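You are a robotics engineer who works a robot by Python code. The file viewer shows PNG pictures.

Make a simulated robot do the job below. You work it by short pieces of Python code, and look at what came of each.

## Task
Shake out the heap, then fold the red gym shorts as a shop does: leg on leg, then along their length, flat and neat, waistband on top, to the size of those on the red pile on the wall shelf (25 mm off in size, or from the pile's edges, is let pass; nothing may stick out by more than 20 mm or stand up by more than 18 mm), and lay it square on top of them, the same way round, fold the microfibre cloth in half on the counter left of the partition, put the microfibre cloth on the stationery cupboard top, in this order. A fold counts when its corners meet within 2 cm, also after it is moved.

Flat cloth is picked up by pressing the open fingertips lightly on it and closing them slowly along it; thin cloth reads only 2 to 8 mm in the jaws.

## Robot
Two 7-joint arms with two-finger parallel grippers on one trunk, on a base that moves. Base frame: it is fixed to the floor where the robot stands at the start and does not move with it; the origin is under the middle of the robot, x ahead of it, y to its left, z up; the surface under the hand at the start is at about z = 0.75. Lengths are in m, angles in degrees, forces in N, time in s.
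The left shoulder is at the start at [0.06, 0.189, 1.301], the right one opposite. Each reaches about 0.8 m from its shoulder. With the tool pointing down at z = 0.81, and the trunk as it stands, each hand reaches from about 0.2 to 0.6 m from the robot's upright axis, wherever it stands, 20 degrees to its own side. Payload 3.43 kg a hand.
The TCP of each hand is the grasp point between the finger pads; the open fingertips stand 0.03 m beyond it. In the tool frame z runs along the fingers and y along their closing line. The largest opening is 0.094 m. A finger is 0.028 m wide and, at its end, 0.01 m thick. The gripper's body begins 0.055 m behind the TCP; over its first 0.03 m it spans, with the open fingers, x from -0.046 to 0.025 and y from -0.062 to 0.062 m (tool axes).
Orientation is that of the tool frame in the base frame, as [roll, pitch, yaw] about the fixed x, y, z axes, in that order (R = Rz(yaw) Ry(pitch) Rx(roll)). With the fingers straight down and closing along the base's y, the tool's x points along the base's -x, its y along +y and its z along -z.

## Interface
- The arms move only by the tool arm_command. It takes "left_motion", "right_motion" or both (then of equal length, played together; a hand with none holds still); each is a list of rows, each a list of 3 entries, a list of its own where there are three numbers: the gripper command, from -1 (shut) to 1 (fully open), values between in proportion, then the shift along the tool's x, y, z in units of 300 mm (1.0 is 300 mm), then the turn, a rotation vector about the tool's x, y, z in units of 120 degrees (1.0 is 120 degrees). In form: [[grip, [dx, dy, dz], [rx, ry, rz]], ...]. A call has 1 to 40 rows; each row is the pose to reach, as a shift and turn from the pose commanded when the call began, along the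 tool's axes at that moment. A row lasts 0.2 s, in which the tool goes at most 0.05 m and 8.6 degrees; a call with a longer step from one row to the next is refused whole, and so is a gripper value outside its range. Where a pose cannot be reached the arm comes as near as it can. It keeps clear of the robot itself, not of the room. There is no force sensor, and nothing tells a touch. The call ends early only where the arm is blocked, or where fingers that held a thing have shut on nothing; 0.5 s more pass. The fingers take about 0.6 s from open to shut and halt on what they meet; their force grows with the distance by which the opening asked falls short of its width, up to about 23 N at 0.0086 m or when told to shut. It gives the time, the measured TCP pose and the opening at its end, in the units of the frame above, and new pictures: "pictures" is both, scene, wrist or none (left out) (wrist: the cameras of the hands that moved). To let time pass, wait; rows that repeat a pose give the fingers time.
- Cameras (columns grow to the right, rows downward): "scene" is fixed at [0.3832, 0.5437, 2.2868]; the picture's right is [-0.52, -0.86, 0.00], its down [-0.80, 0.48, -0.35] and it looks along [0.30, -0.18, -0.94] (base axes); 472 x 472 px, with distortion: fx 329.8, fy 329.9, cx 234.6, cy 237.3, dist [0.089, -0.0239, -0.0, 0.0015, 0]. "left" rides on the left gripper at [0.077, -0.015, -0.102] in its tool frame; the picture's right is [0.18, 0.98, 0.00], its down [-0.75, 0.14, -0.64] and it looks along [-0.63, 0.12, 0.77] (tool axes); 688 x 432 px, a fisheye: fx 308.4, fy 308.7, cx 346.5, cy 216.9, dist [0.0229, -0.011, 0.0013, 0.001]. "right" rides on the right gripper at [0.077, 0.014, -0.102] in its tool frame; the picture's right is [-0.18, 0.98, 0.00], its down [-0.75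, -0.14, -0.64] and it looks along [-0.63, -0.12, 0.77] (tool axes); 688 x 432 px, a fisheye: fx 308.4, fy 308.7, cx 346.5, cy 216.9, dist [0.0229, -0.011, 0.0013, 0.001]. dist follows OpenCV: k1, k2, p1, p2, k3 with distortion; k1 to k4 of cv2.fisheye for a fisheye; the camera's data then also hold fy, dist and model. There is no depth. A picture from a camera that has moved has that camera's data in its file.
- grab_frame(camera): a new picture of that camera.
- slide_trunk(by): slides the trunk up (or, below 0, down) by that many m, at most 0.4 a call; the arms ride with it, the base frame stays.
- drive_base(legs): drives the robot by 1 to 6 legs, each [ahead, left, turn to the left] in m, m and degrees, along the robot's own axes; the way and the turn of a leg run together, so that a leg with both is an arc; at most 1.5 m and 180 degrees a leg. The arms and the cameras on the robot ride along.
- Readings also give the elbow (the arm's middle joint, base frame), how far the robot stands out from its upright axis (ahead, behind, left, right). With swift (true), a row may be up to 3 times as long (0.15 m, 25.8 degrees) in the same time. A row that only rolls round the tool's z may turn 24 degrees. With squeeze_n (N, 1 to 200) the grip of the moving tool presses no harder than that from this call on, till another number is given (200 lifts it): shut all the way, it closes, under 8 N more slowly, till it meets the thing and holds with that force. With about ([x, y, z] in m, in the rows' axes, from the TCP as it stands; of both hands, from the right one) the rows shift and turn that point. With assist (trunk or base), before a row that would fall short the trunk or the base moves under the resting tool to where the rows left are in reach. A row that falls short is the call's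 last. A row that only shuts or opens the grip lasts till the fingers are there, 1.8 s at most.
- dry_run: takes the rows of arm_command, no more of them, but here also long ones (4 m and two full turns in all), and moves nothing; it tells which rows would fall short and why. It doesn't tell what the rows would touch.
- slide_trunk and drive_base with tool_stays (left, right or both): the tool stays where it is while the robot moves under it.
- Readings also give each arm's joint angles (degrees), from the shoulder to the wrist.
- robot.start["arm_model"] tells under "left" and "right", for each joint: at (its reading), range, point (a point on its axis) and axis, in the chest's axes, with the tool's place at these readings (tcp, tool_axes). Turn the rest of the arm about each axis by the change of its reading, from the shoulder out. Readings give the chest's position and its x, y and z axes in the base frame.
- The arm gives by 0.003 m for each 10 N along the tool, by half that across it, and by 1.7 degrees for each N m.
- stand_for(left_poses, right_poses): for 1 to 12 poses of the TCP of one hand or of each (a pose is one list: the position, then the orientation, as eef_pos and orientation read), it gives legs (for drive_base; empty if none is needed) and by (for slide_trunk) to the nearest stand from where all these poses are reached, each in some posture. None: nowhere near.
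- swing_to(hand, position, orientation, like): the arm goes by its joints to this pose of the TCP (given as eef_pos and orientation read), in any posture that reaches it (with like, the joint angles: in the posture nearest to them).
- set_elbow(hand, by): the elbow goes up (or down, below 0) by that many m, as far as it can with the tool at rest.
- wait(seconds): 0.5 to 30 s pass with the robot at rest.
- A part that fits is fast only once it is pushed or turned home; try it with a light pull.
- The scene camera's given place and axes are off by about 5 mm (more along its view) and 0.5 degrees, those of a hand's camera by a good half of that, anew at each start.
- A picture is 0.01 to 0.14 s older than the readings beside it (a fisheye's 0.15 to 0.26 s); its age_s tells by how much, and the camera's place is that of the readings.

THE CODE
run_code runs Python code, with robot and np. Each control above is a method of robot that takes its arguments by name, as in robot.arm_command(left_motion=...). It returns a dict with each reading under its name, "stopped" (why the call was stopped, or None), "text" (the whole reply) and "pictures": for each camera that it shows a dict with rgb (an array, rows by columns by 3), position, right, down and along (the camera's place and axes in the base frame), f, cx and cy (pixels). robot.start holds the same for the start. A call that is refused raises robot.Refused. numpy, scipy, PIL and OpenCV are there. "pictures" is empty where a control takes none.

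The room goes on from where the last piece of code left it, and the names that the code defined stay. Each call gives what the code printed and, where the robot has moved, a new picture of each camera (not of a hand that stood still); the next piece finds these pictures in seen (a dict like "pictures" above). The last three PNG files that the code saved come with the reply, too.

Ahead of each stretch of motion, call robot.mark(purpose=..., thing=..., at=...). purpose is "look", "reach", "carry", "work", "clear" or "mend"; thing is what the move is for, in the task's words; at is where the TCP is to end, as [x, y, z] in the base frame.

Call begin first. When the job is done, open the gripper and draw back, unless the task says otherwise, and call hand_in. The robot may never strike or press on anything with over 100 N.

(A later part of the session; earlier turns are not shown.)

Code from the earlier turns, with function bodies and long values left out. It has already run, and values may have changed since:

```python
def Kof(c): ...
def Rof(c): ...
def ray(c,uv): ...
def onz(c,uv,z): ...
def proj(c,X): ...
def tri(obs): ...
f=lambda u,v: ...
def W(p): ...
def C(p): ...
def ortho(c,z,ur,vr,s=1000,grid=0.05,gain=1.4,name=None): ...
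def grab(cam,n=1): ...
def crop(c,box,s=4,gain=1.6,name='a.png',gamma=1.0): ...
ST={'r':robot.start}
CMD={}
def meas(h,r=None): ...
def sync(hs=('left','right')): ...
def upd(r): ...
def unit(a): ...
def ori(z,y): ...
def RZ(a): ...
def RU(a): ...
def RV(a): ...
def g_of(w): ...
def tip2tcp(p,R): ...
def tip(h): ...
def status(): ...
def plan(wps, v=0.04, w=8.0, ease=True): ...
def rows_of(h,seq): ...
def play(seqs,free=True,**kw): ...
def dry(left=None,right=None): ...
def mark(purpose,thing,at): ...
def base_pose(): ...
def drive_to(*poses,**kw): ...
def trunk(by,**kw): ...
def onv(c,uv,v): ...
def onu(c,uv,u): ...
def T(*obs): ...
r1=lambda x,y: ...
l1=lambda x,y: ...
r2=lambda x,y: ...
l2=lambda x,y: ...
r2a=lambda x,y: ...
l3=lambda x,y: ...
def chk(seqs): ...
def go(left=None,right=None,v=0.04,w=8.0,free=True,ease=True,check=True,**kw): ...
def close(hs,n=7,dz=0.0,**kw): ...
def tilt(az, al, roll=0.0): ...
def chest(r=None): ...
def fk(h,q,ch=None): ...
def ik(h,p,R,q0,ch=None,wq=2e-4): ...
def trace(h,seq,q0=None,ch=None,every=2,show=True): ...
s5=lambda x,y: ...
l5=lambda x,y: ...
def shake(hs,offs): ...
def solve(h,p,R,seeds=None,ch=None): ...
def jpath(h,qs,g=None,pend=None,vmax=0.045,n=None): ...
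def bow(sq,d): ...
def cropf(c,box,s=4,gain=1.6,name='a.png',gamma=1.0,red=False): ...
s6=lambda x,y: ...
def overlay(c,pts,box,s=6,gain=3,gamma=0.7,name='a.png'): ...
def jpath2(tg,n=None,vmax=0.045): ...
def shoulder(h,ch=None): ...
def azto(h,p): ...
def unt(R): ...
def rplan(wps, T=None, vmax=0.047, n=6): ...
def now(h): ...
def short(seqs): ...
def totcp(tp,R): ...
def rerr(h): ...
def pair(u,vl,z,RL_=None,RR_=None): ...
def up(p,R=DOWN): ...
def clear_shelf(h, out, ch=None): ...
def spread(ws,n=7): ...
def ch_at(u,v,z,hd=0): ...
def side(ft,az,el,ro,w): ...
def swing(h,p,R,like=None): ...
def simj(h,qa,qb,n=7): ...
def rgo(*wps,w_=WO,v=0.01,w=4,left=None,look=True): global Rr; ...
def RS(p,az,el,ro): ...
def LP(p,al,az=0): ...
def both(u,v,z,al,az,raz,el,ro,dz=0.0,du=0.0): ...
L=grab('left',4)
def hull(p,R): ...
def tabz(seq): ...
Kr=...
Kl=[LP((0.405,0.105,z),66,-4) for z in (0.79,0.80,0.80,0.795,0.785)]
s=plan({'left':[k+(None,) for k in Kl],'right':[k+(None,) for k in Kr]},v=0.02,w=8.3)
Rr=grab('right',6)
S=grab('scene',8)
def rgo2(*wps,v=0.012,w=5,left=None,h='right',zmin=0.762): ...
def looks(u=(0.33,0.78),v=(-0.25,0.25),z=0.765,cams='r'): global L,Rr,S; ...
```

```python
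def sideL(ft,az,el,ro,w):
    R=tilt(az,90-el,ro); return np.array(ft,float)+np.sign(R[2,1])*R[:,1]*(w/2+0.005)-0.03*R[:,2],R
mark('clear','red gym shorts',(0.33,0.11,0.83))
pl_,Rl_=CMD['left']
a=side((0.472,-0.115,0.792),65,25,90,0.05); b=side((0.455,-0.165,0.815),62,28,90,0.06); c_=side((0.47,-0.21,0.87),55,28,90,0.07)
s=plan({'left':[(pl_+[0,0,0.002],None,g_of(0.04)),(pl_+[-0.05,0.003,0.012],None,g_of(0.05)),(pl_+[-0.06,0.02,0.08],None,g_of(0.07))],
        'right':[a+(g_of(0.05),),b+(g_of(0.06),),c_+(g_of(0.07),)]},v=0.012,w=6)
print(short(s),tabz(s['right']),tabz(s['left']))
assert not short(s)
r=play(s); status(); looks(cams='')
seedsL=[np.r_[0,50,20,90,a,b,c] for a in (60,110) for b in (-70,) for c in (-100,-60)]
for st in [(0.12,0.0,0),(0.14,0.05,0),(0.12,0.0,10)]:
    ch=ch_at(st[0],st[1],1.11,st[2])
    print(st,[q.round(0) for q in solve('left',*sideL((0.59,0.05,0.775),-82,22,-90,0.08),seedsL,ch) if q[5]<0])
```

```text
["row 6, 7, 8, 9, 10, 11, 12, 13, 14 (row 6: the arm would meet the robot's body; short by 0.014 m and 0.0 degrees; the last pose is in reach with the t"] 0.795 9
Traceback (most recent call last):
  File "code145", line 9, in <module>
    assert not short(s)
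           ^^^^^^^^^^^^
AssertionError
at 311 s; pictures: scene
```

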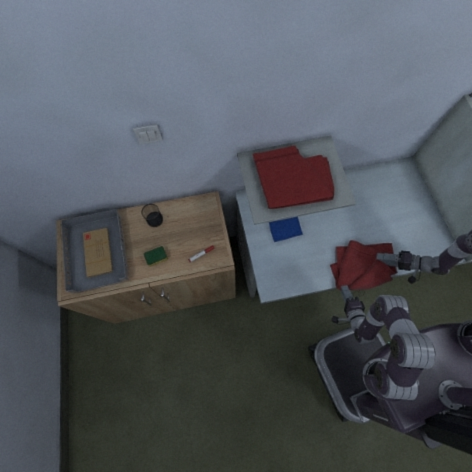

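```python
Rq=tilt(-20,66,82)
s=plan({'left':[(pl_+[0,0,0.002],None,g_of(0.04)),(pl_+[-0.012,0.075,0.008],None,g_of(0.05)),(up((0.43,0.19,0.87),Rq),Rq,g_of(0.07))],
        'right':[a+(g_of(0.05),),b+(g_of(0.06),),c_+(g_of(0.07),)]},v=0.015,w=6)
print(short(s),tabz(s['right']),tabz(s['left']))
assert not short(s)
r=play(s); status(); looks(cams='lr')
seedsL=[np.r_[0,50,20,90,a,b,c] for a in (60,110) for b in (-70,) for c in (-100,-60,60)]
for st in [(0.12,0.0,0),(0.14,0.05,0),(0.12,0.0,10)]:
    ch=ch_at(st[0],st[1],1.11,st[2])
    print(st,[q.round(0) for q in solve('left',*sideL((0.59,0.05,0.775),-82,22,-90,0.08),seedsL,ch) if q[5]<0])
```

```text
[] 0.796 9
t 314.4 stopped None base [ 0.0153 -0.0386] 9.6 chest z 1.1077
  left tcp [0.4042 0.1986 0.8828] tip [0.43   0.1896 0.8704] z [ 0.86 -0.3  -0.41] y [ 0.43 -0.02  0.9 ] w 0.0684 err [0. 0. 0.] 
      q [19.2, 15.4, 69.5, 100.3, -46.7, -69.2, -86.8] elb [0.218 0.256 1.241]
  right tcp [ 0.4655 -0.2164  0.9185] tip [ 0.4806 -0.1947  0.9044] z [ 0.5   0.72 -0.47] y [0.27 0.38 0.88] w 0.0703 err [0. 0. 0.] 
      q [40.1, 45.8, 7.3, 126.7, -85.6, -61.9, 90.5] elb [ 0.33  -0.347  1.287]
(0.12, 0.0, 0) [array([  9.,  67.,  14.,  89., -95., -68., 101.])]
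(0.14, 0.05, 0) [array([  1.,  65.,  16.,  94., -86., -67.,  96.])]
(0.12, 0.0, 10) [array([ -3.,  70.,  11.,  82., -96., -69., 108.])]
at 315 s; pictures: scene, right, left, b.png, a.png, c.png
```

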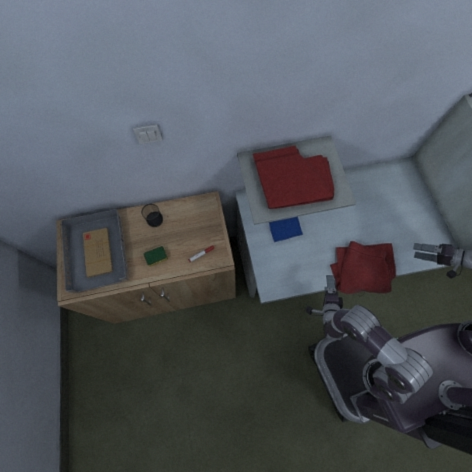

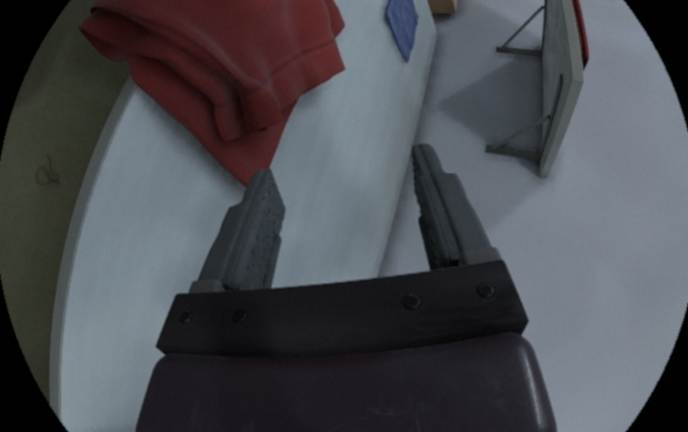

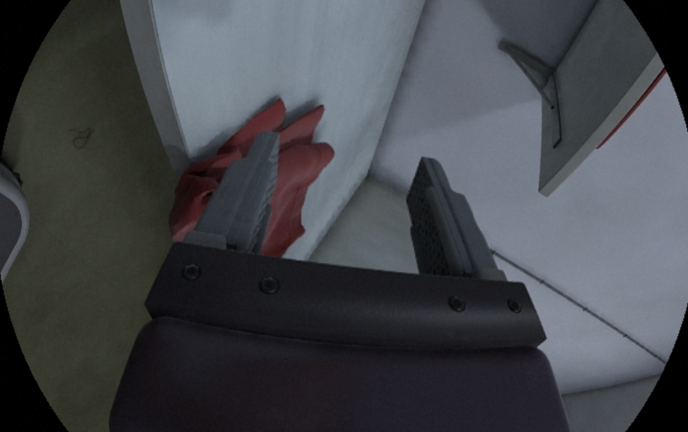

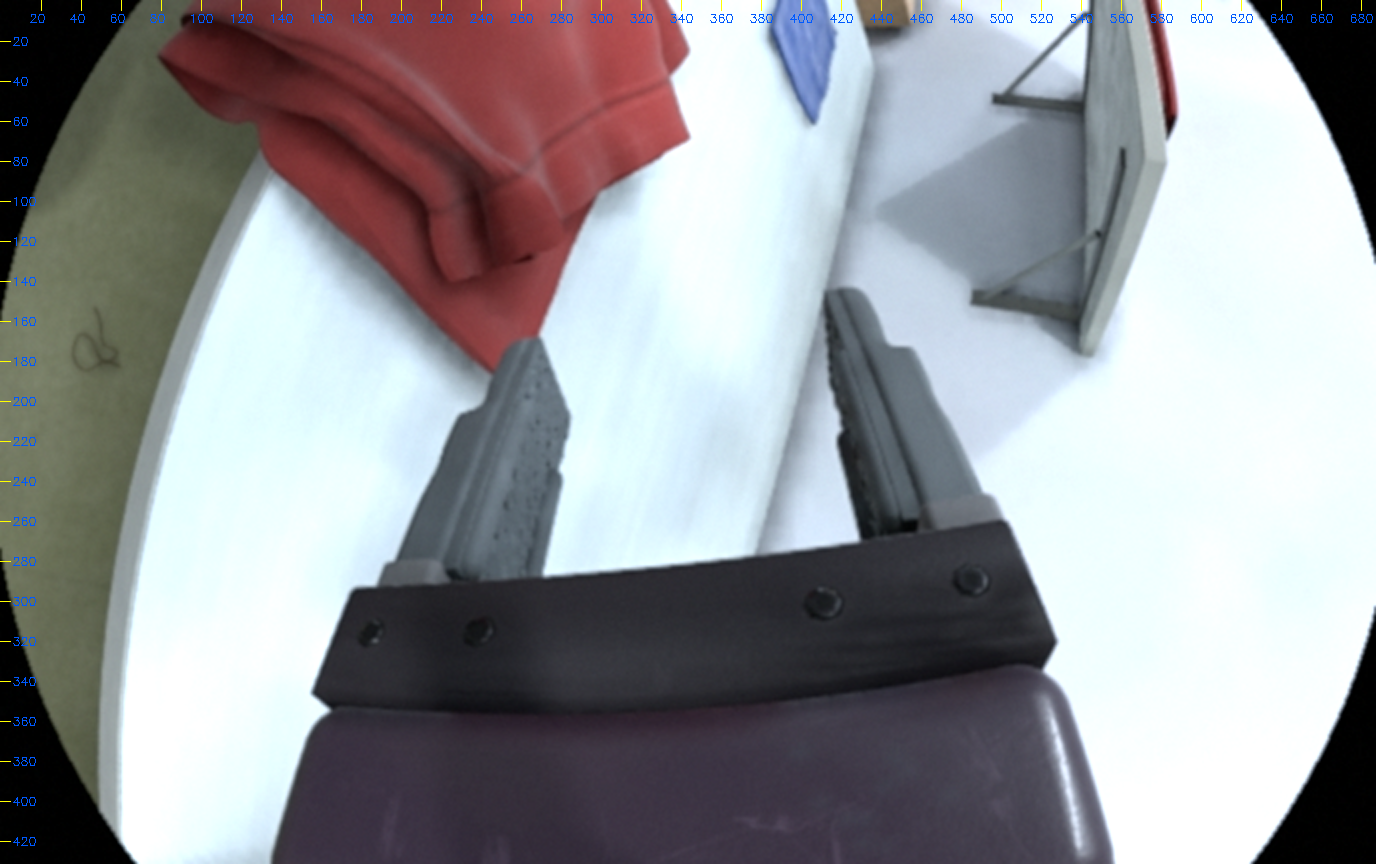

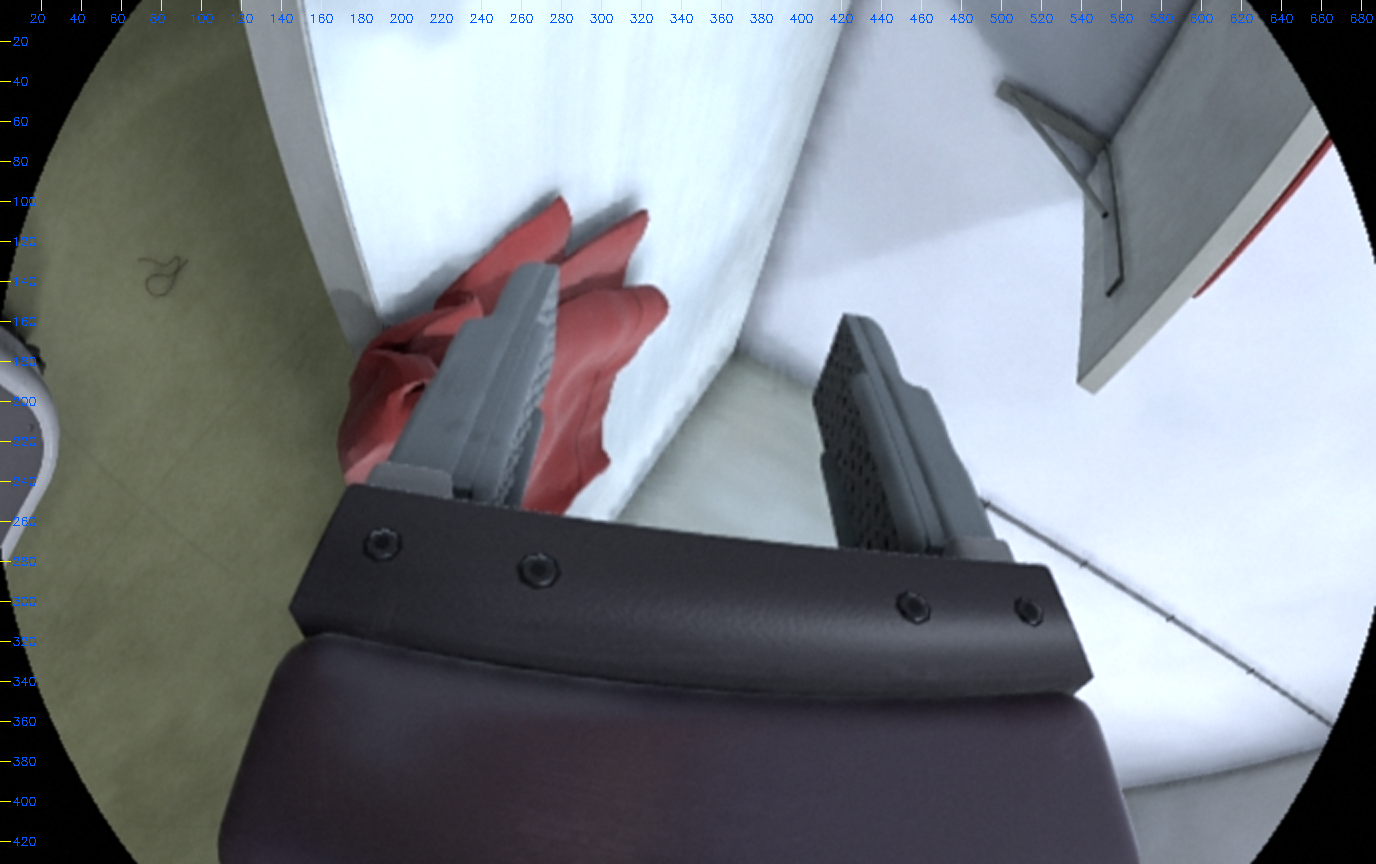

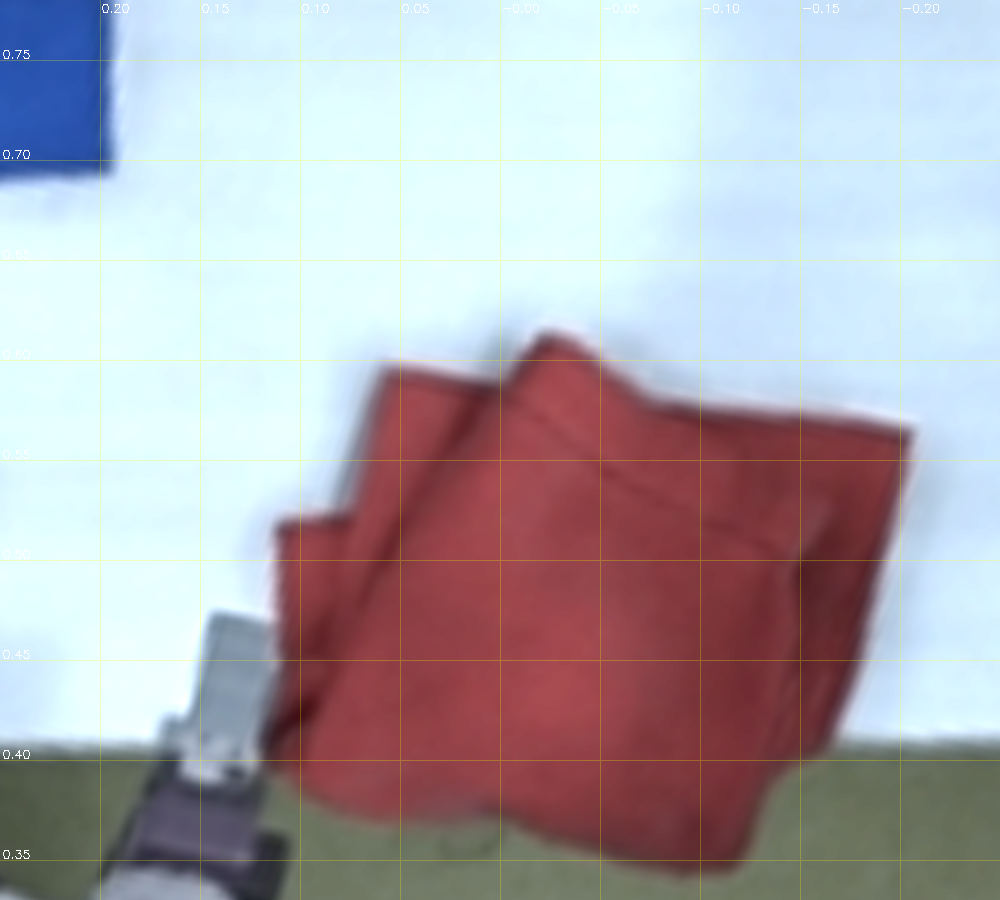

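```python
R46,L46,S46=Rr,L,S
print('corner',T((L,(330,150)),(S,proj(S,W(np.array([[0.612,-0.022,0.765]])))[0])), T((R46,(343,67)),(L,(333,152))))
print('right corners',[C(onz(R46,px,z))[0].round(3) for px,z in [((225,140),0.762),((247,133),0.768),((266,127),0.77),((285,108),0.785)]])
mark('reach','red gym shorts',(0.60,0.02,0.80))
r=drive_to((0.135,0.02,0)); status()
pl1,Rl1=sideL((0.605,0.07,0.795),-85,22,-90,0.08)
ql1=[q for q in solve('left',pl1,Rl1,seedsL) if q[5]<0][0]; print(ql1.round(0))
simj('left',np.array(ST['r']['left_joint angles']),ql1)
```

```text
corner (array([ 0.611 , -0.0115,  0.7807]), [0.005, 0.005]) (array([ 0.6148, -0.0118,  0.7814]), [0.0036, 0.0036])
right corners [array([ 0.509, -0.169,  0.762]), array([ 0.525, -0.154,  0.768]), array([ 0.542, -0.139,  0.77 ]), array([ 0.542, -0.119,  0.785])]
t 316.7 stopped None base [0.1321 0.0205] 0.2 chest z 1.1076
  left tcp [0.5563 0.1913 0.8835] tip [0.5802 0.1779 0.8712] z [ 0.8  -0.45 -0.41] y [ 0.42 -0.08  0.9 ] w 0.0684 err [0. 0. 0.] 
      q [19.5, 15.7, 69.3, 100.1, -47.7, -69.3, -86.4] elb [0.383 0.28  1.24 ]
  right tcp [ 0.5486 -0.2281  0.9189] tip [ 0.567  -0.2091  0.9048] z [ 0.61  0.63 -0.47] y [0.33 0.33 0.88] w 0.0703 err [0. 0. 0.] 
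      q [40.1, 45.8, 7.3, 126.7, -85.6, -61.9, 90.4] elb [ 0.394 -0.335  1.286]
[  8.  64.  13.  90. -99. -69. 104.]
0.0 tip [0.579 0.178 0.872] wr [0.392 0.284 0.968] min [0.441 0.17  0.822] max [0.602 0.34  0.981]
0.17 tip [0.599 0.151 0.878] wr [0.429 0.288 0.965] min [0.463 0.135 0.837] max [0.632 0.327 0.992]
0.33 tip [0.611 0.125 0.879] wr [0.464 0.29  0.96 ] min [0.487 0.097 0.82 ] max [0.654 0.302 0.982]
0.5 tip [0.618 0.102 0.875] wr [0.499 0.289 0.953] min [0.486 0.071 0.817] max [0.663 0.268 0.962]
0.67 tip [0.618 0.081 0.867] wr [0.531 0.285 0.945] min [0.475 0.054 0.808] max [0.658 0.237 0.974]
0.83 tip [0.614 0.065 0.854] wr [0.561 0.279 0.935] min [0.476 0.042 0.809] max [0.66  0.217 0.966]
1.0 tip [0.606 0.053 0.837] wr [0.587 0.27  0.925] min [0.493 0.033 0.786] max [0.647 0.204 0.937]
at 317 s; pictures: scene, right, left
```

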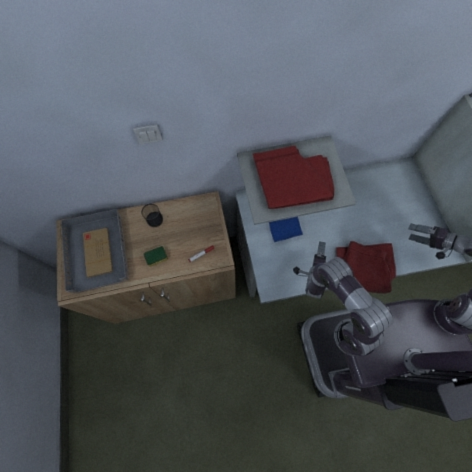

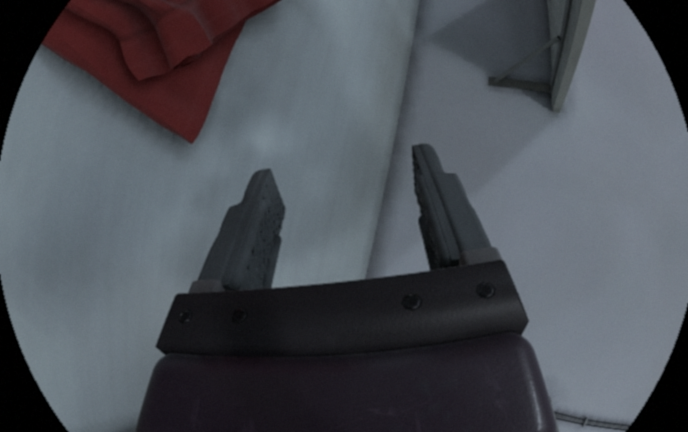

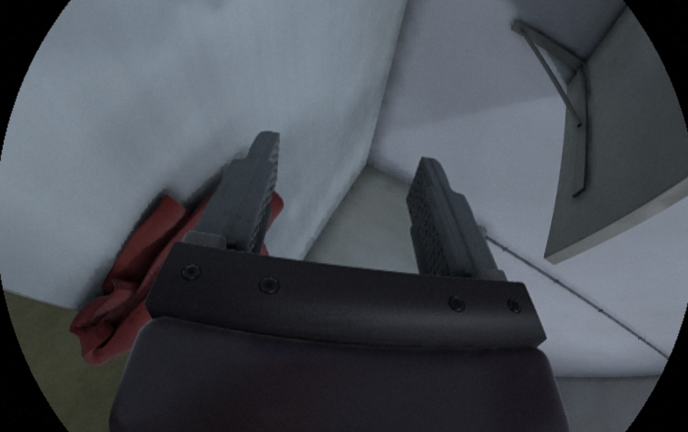

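```python
r=swing('left',pl1,Rl1,ql1); status(); looks(cams='l'); L47=L
cropf(L,(250,20,520,230),s=5,gain=2.2,name='b.png'); print(C(L['position']))
```

```text
t 319.9 stopped None base [0.1321 0.0205] 0.2 chest z 1.1075
  left tcp [0.6043 0.0815 0.8477] tip [0.6065 0.0538 0.8364] z [ 0.08 -0.92 -0.38] y [-0.03  0.38 -0.93] w 0.0684 err [0. 0. 0.] 
      q [8.3, 63.1, 14.1, 89.3, -99.2, -69.4, 104.4] elb [0.491 0.257 1.181]
  right tcp [ 0.549  -0.228   0.9186] tip [ 0.5675 -0.209   0.9045] z [ 0.61  0.63 -0.47] y [0.33 0.33 0.88] w 0.0703 err [ 0.0004  0.     -0.0003] 
      q [40.2, 44.1, 10.3, 125.2, -85.8, -61.9, 90.7] elb [ 0.393 -0.333  1.286]
[0.5194 0.1626 0.9   ]
at 320 s; pictures: scene, left, a.png, c.png, b.png
```

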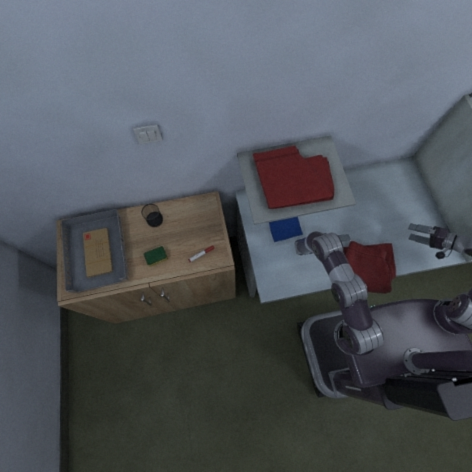

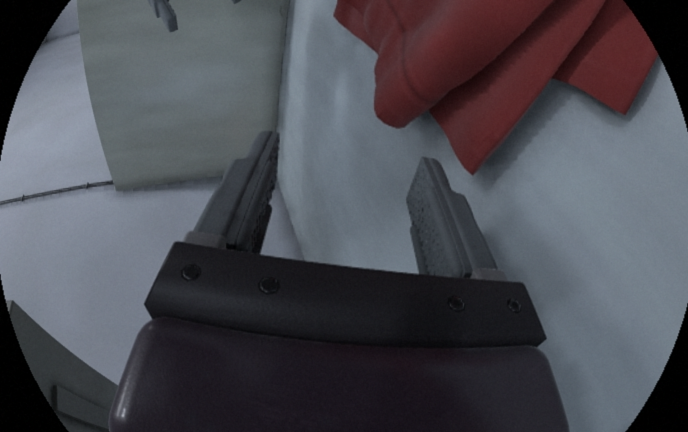

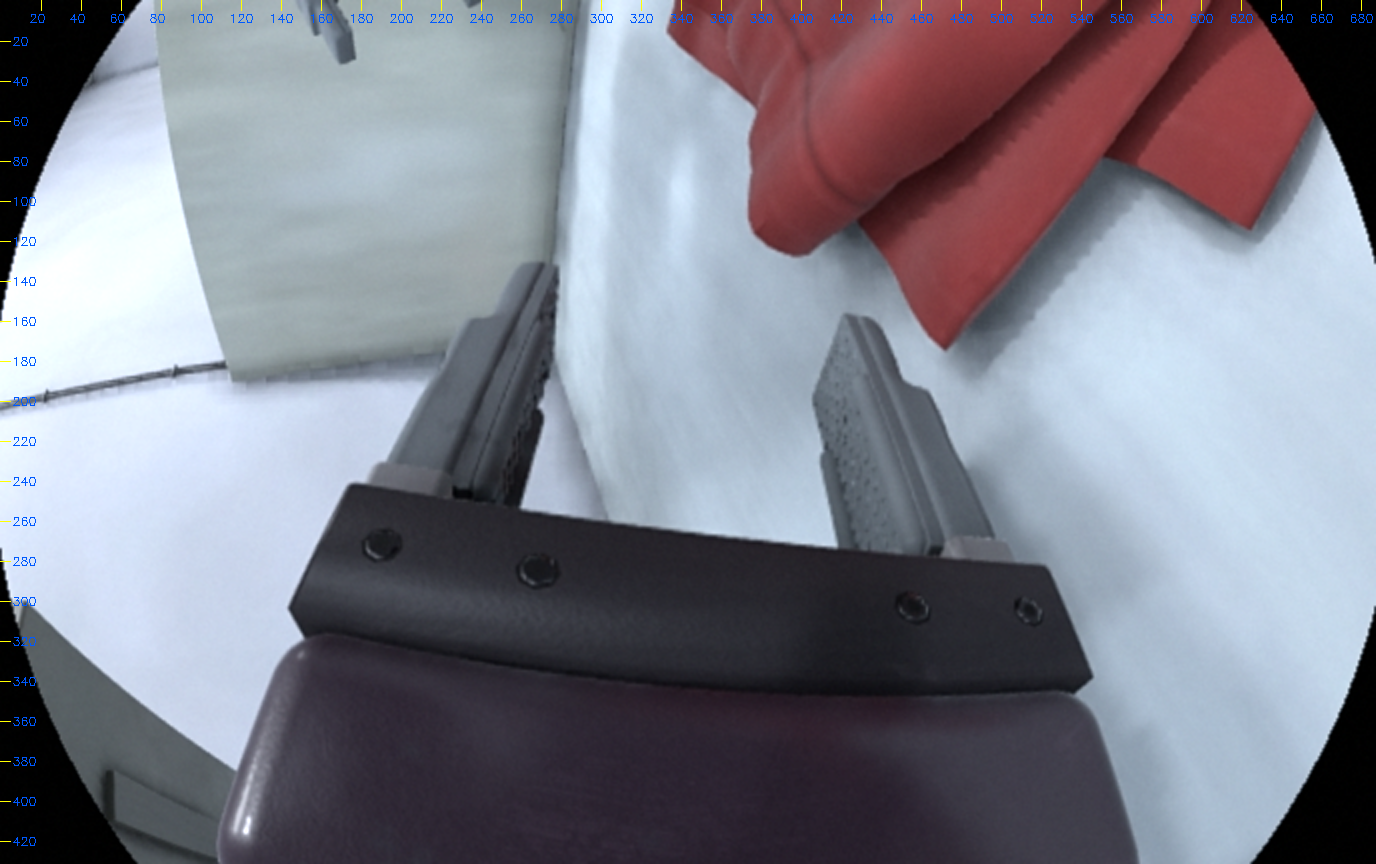

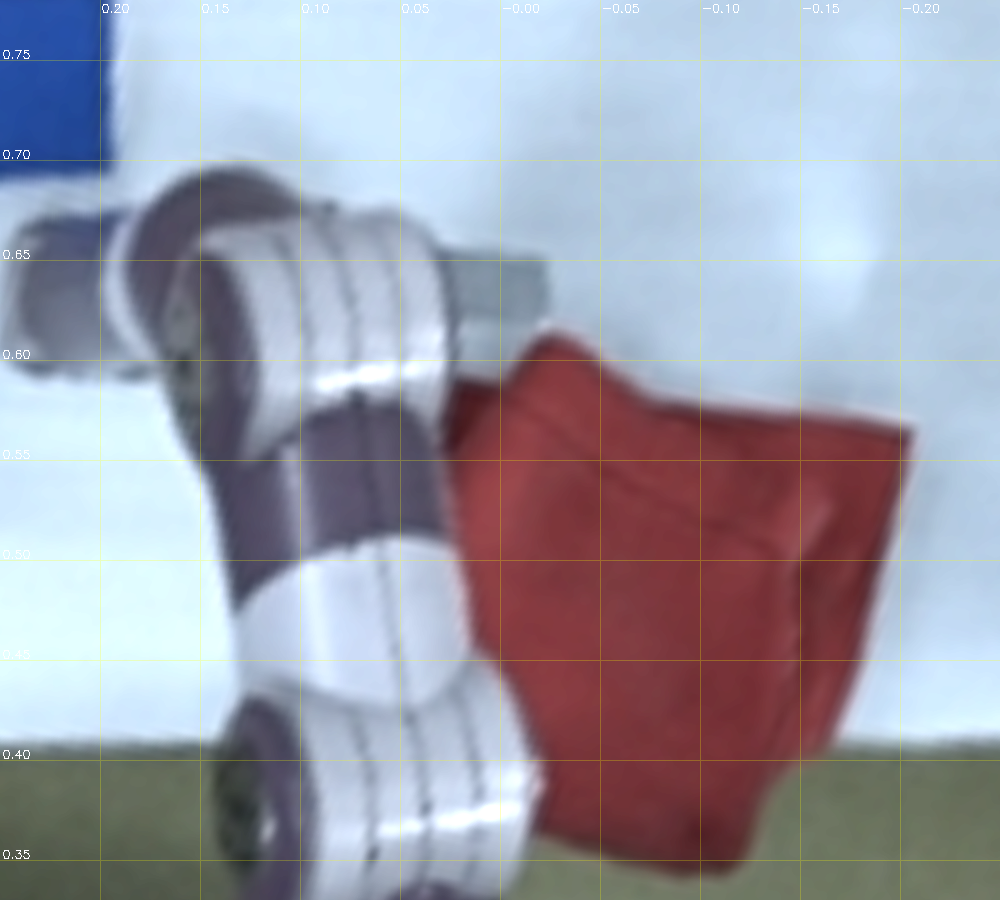

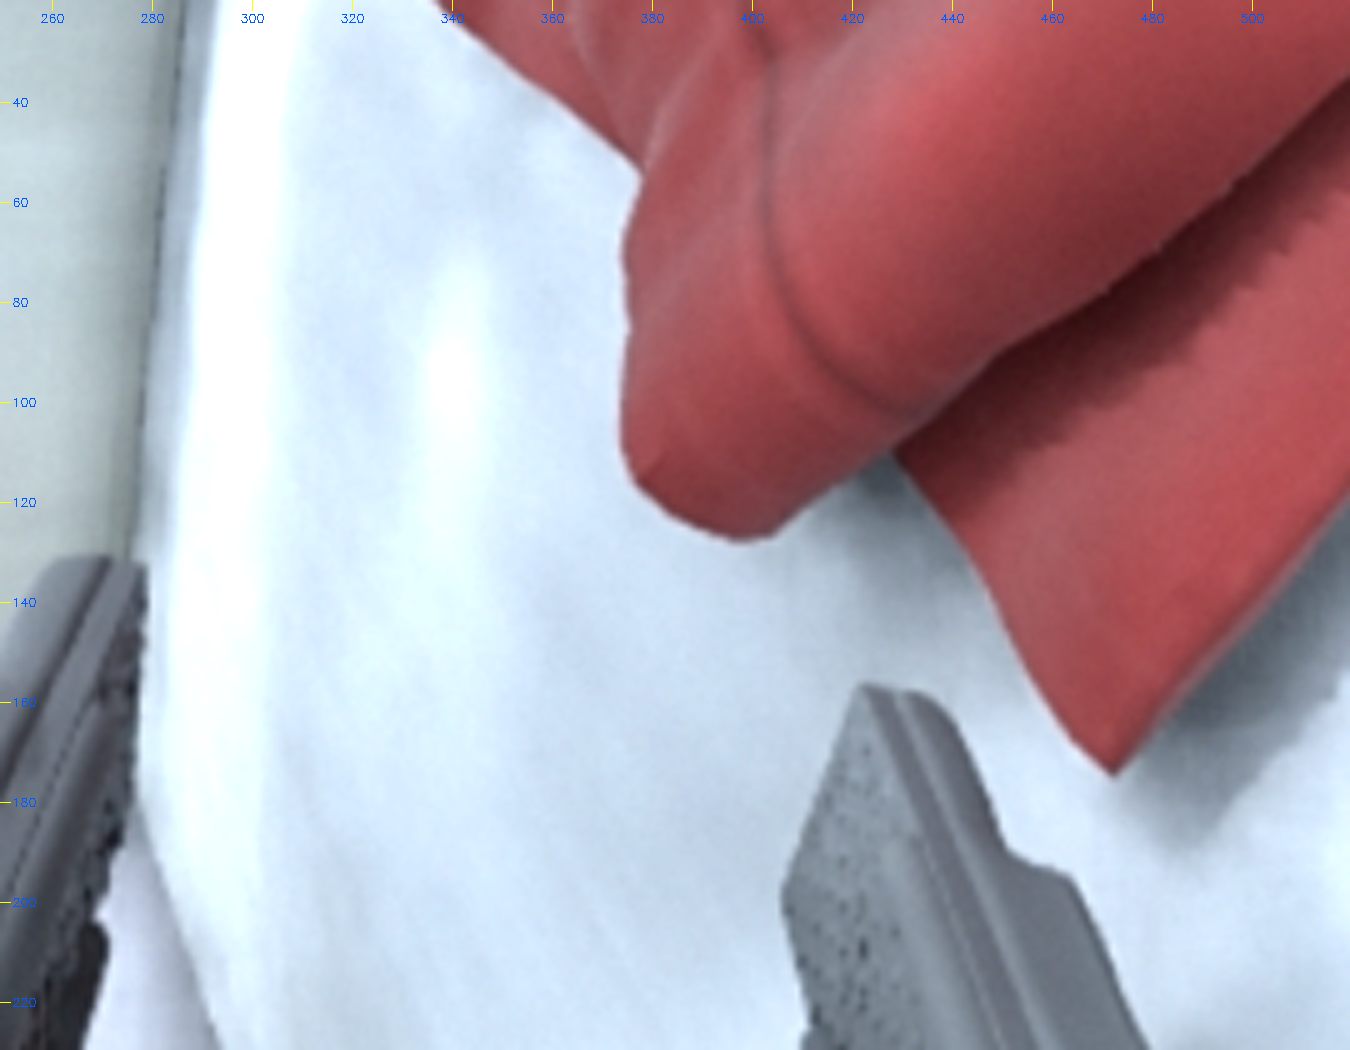

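```python
print('hem corner',T((L47,(472,174)),(L46,(322,105))))
print('outer hem corner',T((L47,(625,113)),(L46,(279,98))))
print('loop end',T((L47,(385,120)),(L46,(333,152))),T((L47,(378,116)),(R46,(343,67))))
for z in (0.765,0.775,0.785): print(z,[C(onz(L47,px,z))[0].round(3)[:2] for px in [(402,127),(432,102),(428,110),(470,72)]])
ortho(L47,0.775,(0.48,0.68),(-0.12,0.10),s=4000,grid=0.02,gain=2,name='b.png');
```

```text
hem corner (array([0.6011, 0.0708, 0.7652]), [0.0016, 0.0016])
outer hem corner (array([0.5254, 0.1218, 0.7573]), [0.0018, 0.0018])
loop end (array([0.6052, 0.0024, 0.7889]), [0.0008, 0.0008]) (array([ 0.6112, -0.015 ,  0.7818]), [0.0015, 0.0015])
0.765 [array([ 0.616, -0.007]), array([0.584, 0.014]), array([0.59 , 0.013]), array([0.552, 0.035])]
0.775 [array([0.609, 0.006]), array([0.579, 0.025]), array([0.585, 0.024]), array([0.55 , 0.045])]
0.785 [array([0.602, 0.018]), array([0.574, 0.036]), array([0.58 , 0.036]), array([0.547, 0.054])]
at 320 s; pictures: b.png
```

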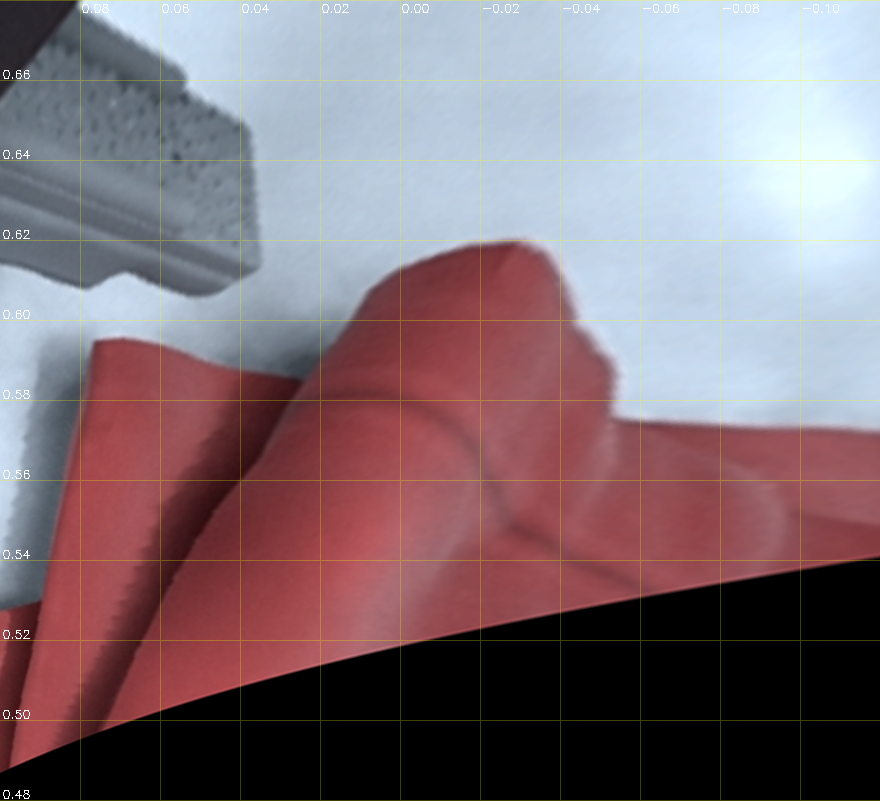

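```python
rgo2(((0.598,0.035,0.774),-86,23,-90,0.08),((0.597,0.014,0.7625),-87,23,-90,0.085),((0.594,-0.022,0.762),-87,22,-90,0.085),h='left',v=0.01,zmin=0.76)
print(rerr('left')); looks(cams='l')
```

```text
q [-5.2, 66.8, 16.0, 86.5, -86.4, -66.7, 101.4] w 0.0855 0.0703
(array([0., 0., 0.]), array([0., 0., 0.]))
at 323 s; pictures: scene, left, a.png, c.png
```

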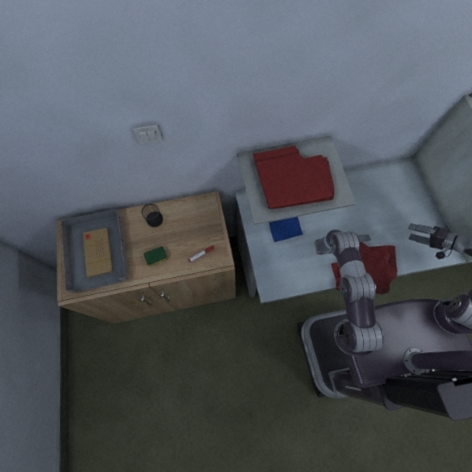

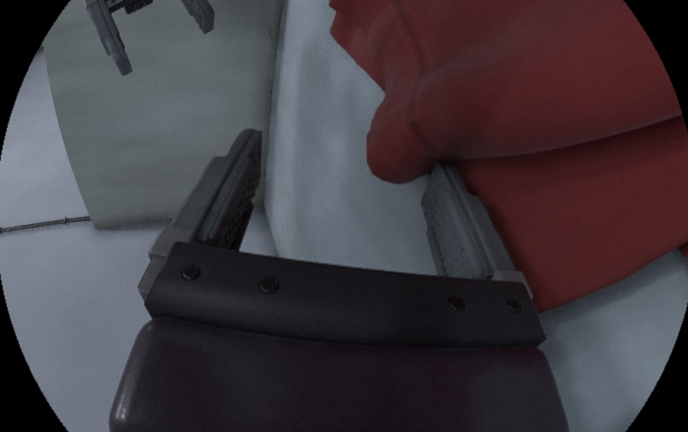

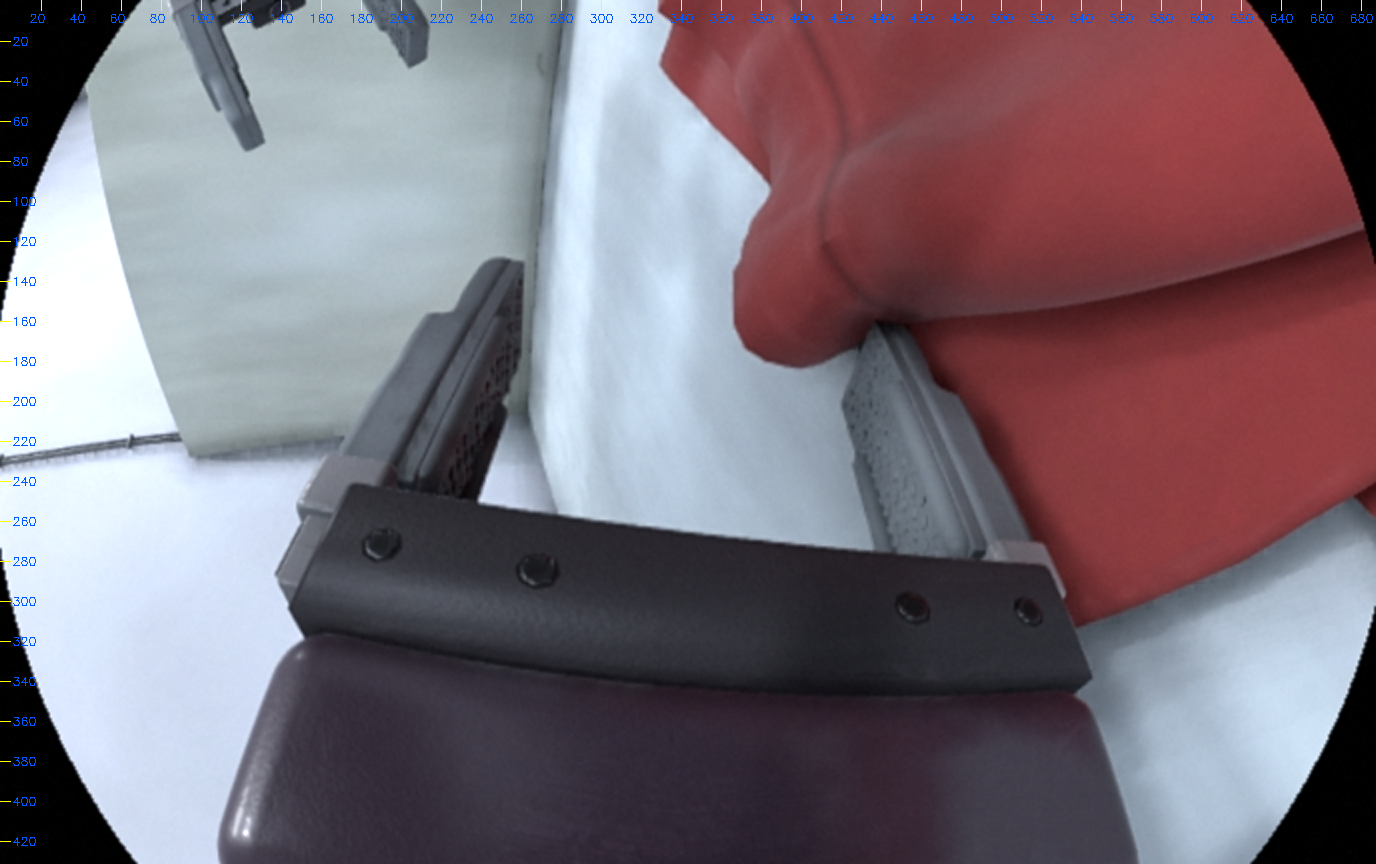

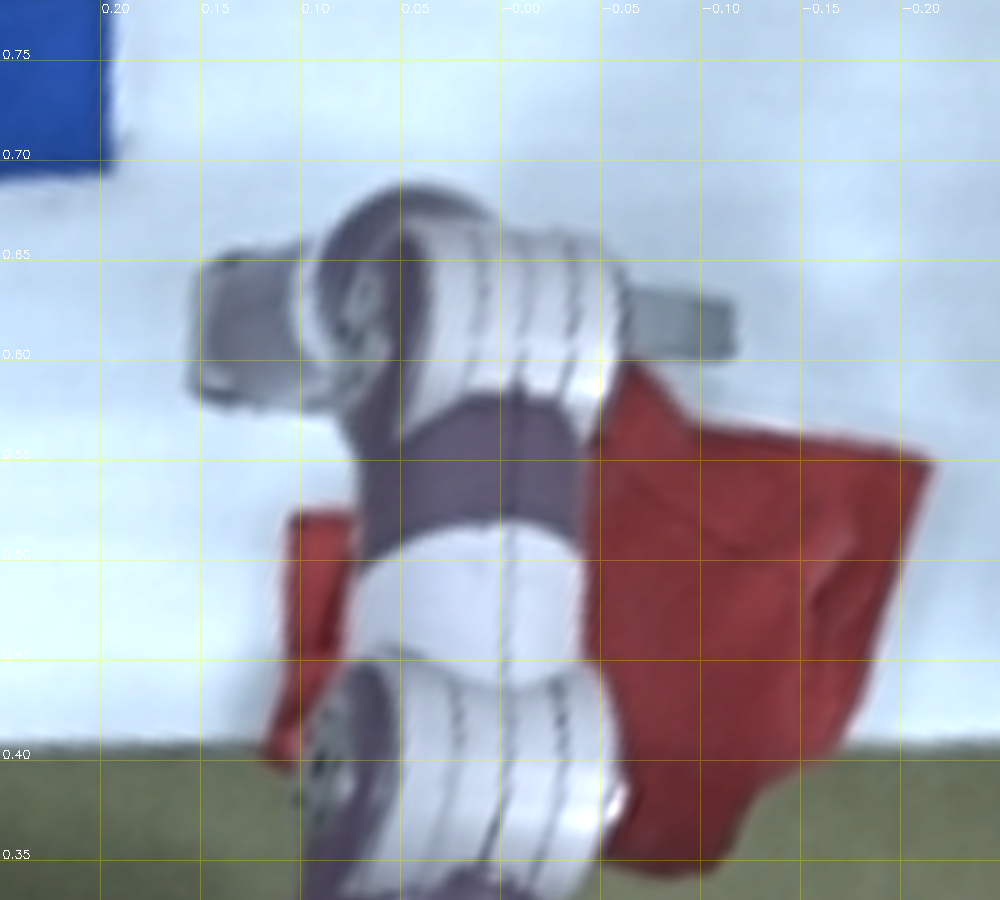

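```python
L48=L
for z in (0.765,0.772,0.78): print(z,[C(onz(L,px,z))[0].round(3)[:2] for px in [(405,182),(380,178),(367,160),(436,150),(385,88),(540,312)]])
print(C(L['position']))
ortho(L,0.768,(0.48,0.68),(-0.14,0.08),s=4000,grid=0.02,gain=2,name='b.png');
Rr=grab('right',6); cropf(Rr,(0,0,688,432),s=2,gain=2,name='a.png')
```

```text
0.765 [array([ 0.608, -0.043]), array([ 0.624, -0.067]), array([ 0.624, -0.089]), array([ 0.577, -0.03 ]), array([ 0.57 , -0.092]), array([0.589, 0.06 ])]
0.772 [array([ 0.602, -0.035]), array([ 0.616, -0.058]), array([ 0.616, -0.078]), array([ 0.573, -0.023]), array([ 0.566, -0.081]), array([0.584, 0.061])]
0.78 [array([ 0.594, -0.027]), array([ 0.608, -0.048]), array([ 0.608, -0.066]), array([ 0.567, -0.016]), array([ 0.561, -0.069]), array([0.578, 0.062])]
[0.5105 0.0711 0.87  ]
at 323 s; pictures: b.png, a.png
```

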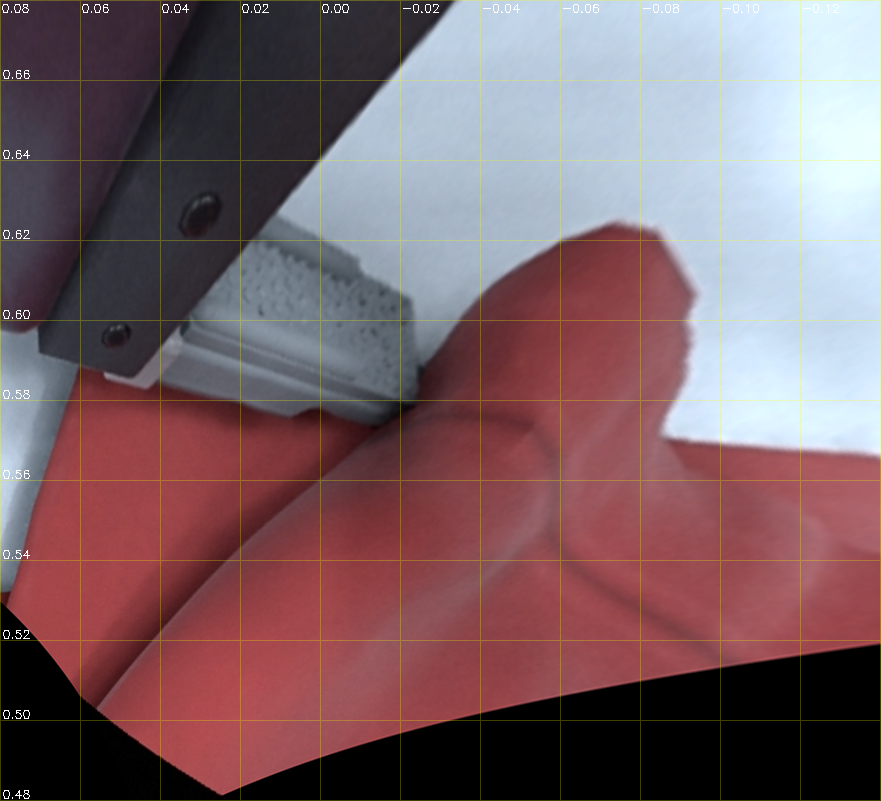

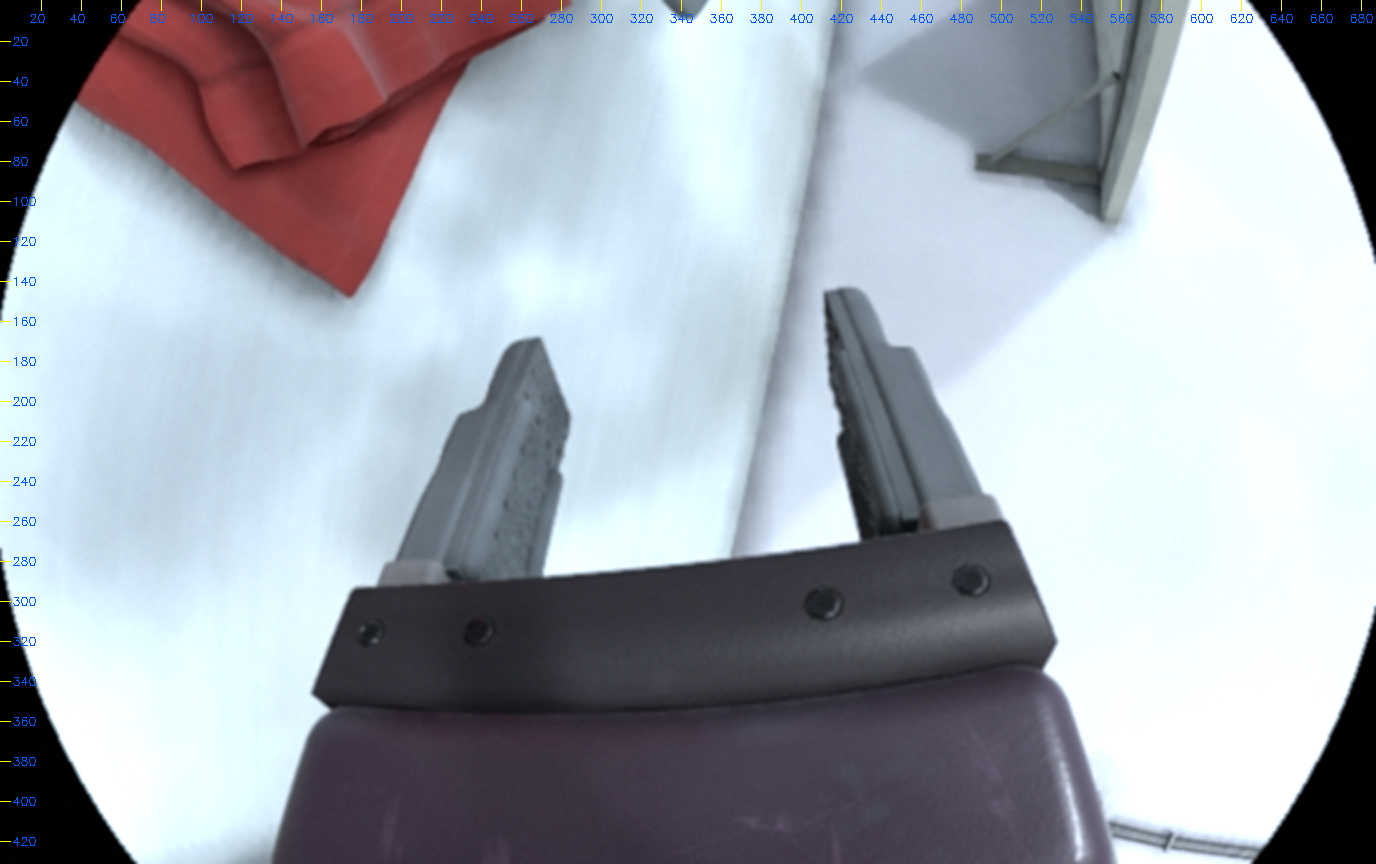

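```python
def lseq(*wps,v=0.008,w=4,free=False,zmin=0.757):
    s=plan({'left':[sideL(ft,az,el,ro,w_)+(g_of(w_) if w_>0.009 else -1.0,) for ft,az,el,ro,w_ in wps]},v=v,w=w)
    sh=short(s); tz=tabz(s['left']); assert not sh and tz>zmin,(sh,tz)
    r=play(s,free=free); print(r['stopped'],rerr('left'),r['left_grip_width']); return r
lseq(((0.599,-0.016,0.762),-87,20,-90,0.09),((0.601,-0.02,0.757),-87,18,-90,0.09))
```

```text
None (array([0.0003, 0.0008, 0.0018]), array([-0.49, -0.23, -0.  ])) 0.0885
at 323 s; pictures: scene, left
```

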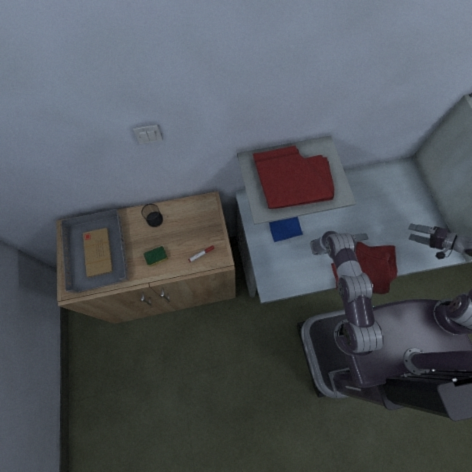

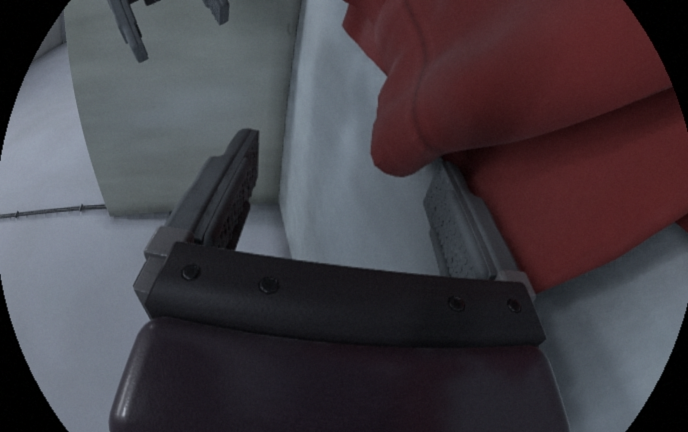

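```python
lseq(((0.601,-0.028,0.7595),-87,21,-90,0.09),((0.599,-0.06,0.7595),-87,21,-90,0.09))
looks(cams='l'); ortho(L,0.768,(0.48,0.68),(-0.14,0.08),s=4000,grid=0.02,gain=2,name='b.png');
```

```text
None (array([0.0009, 0.0002, 0.0004]), array([-0.69, -0.24, -0.  ])) 0.0897
at 325 s; pictures: scene, left, a.png, c.png, b.png
```

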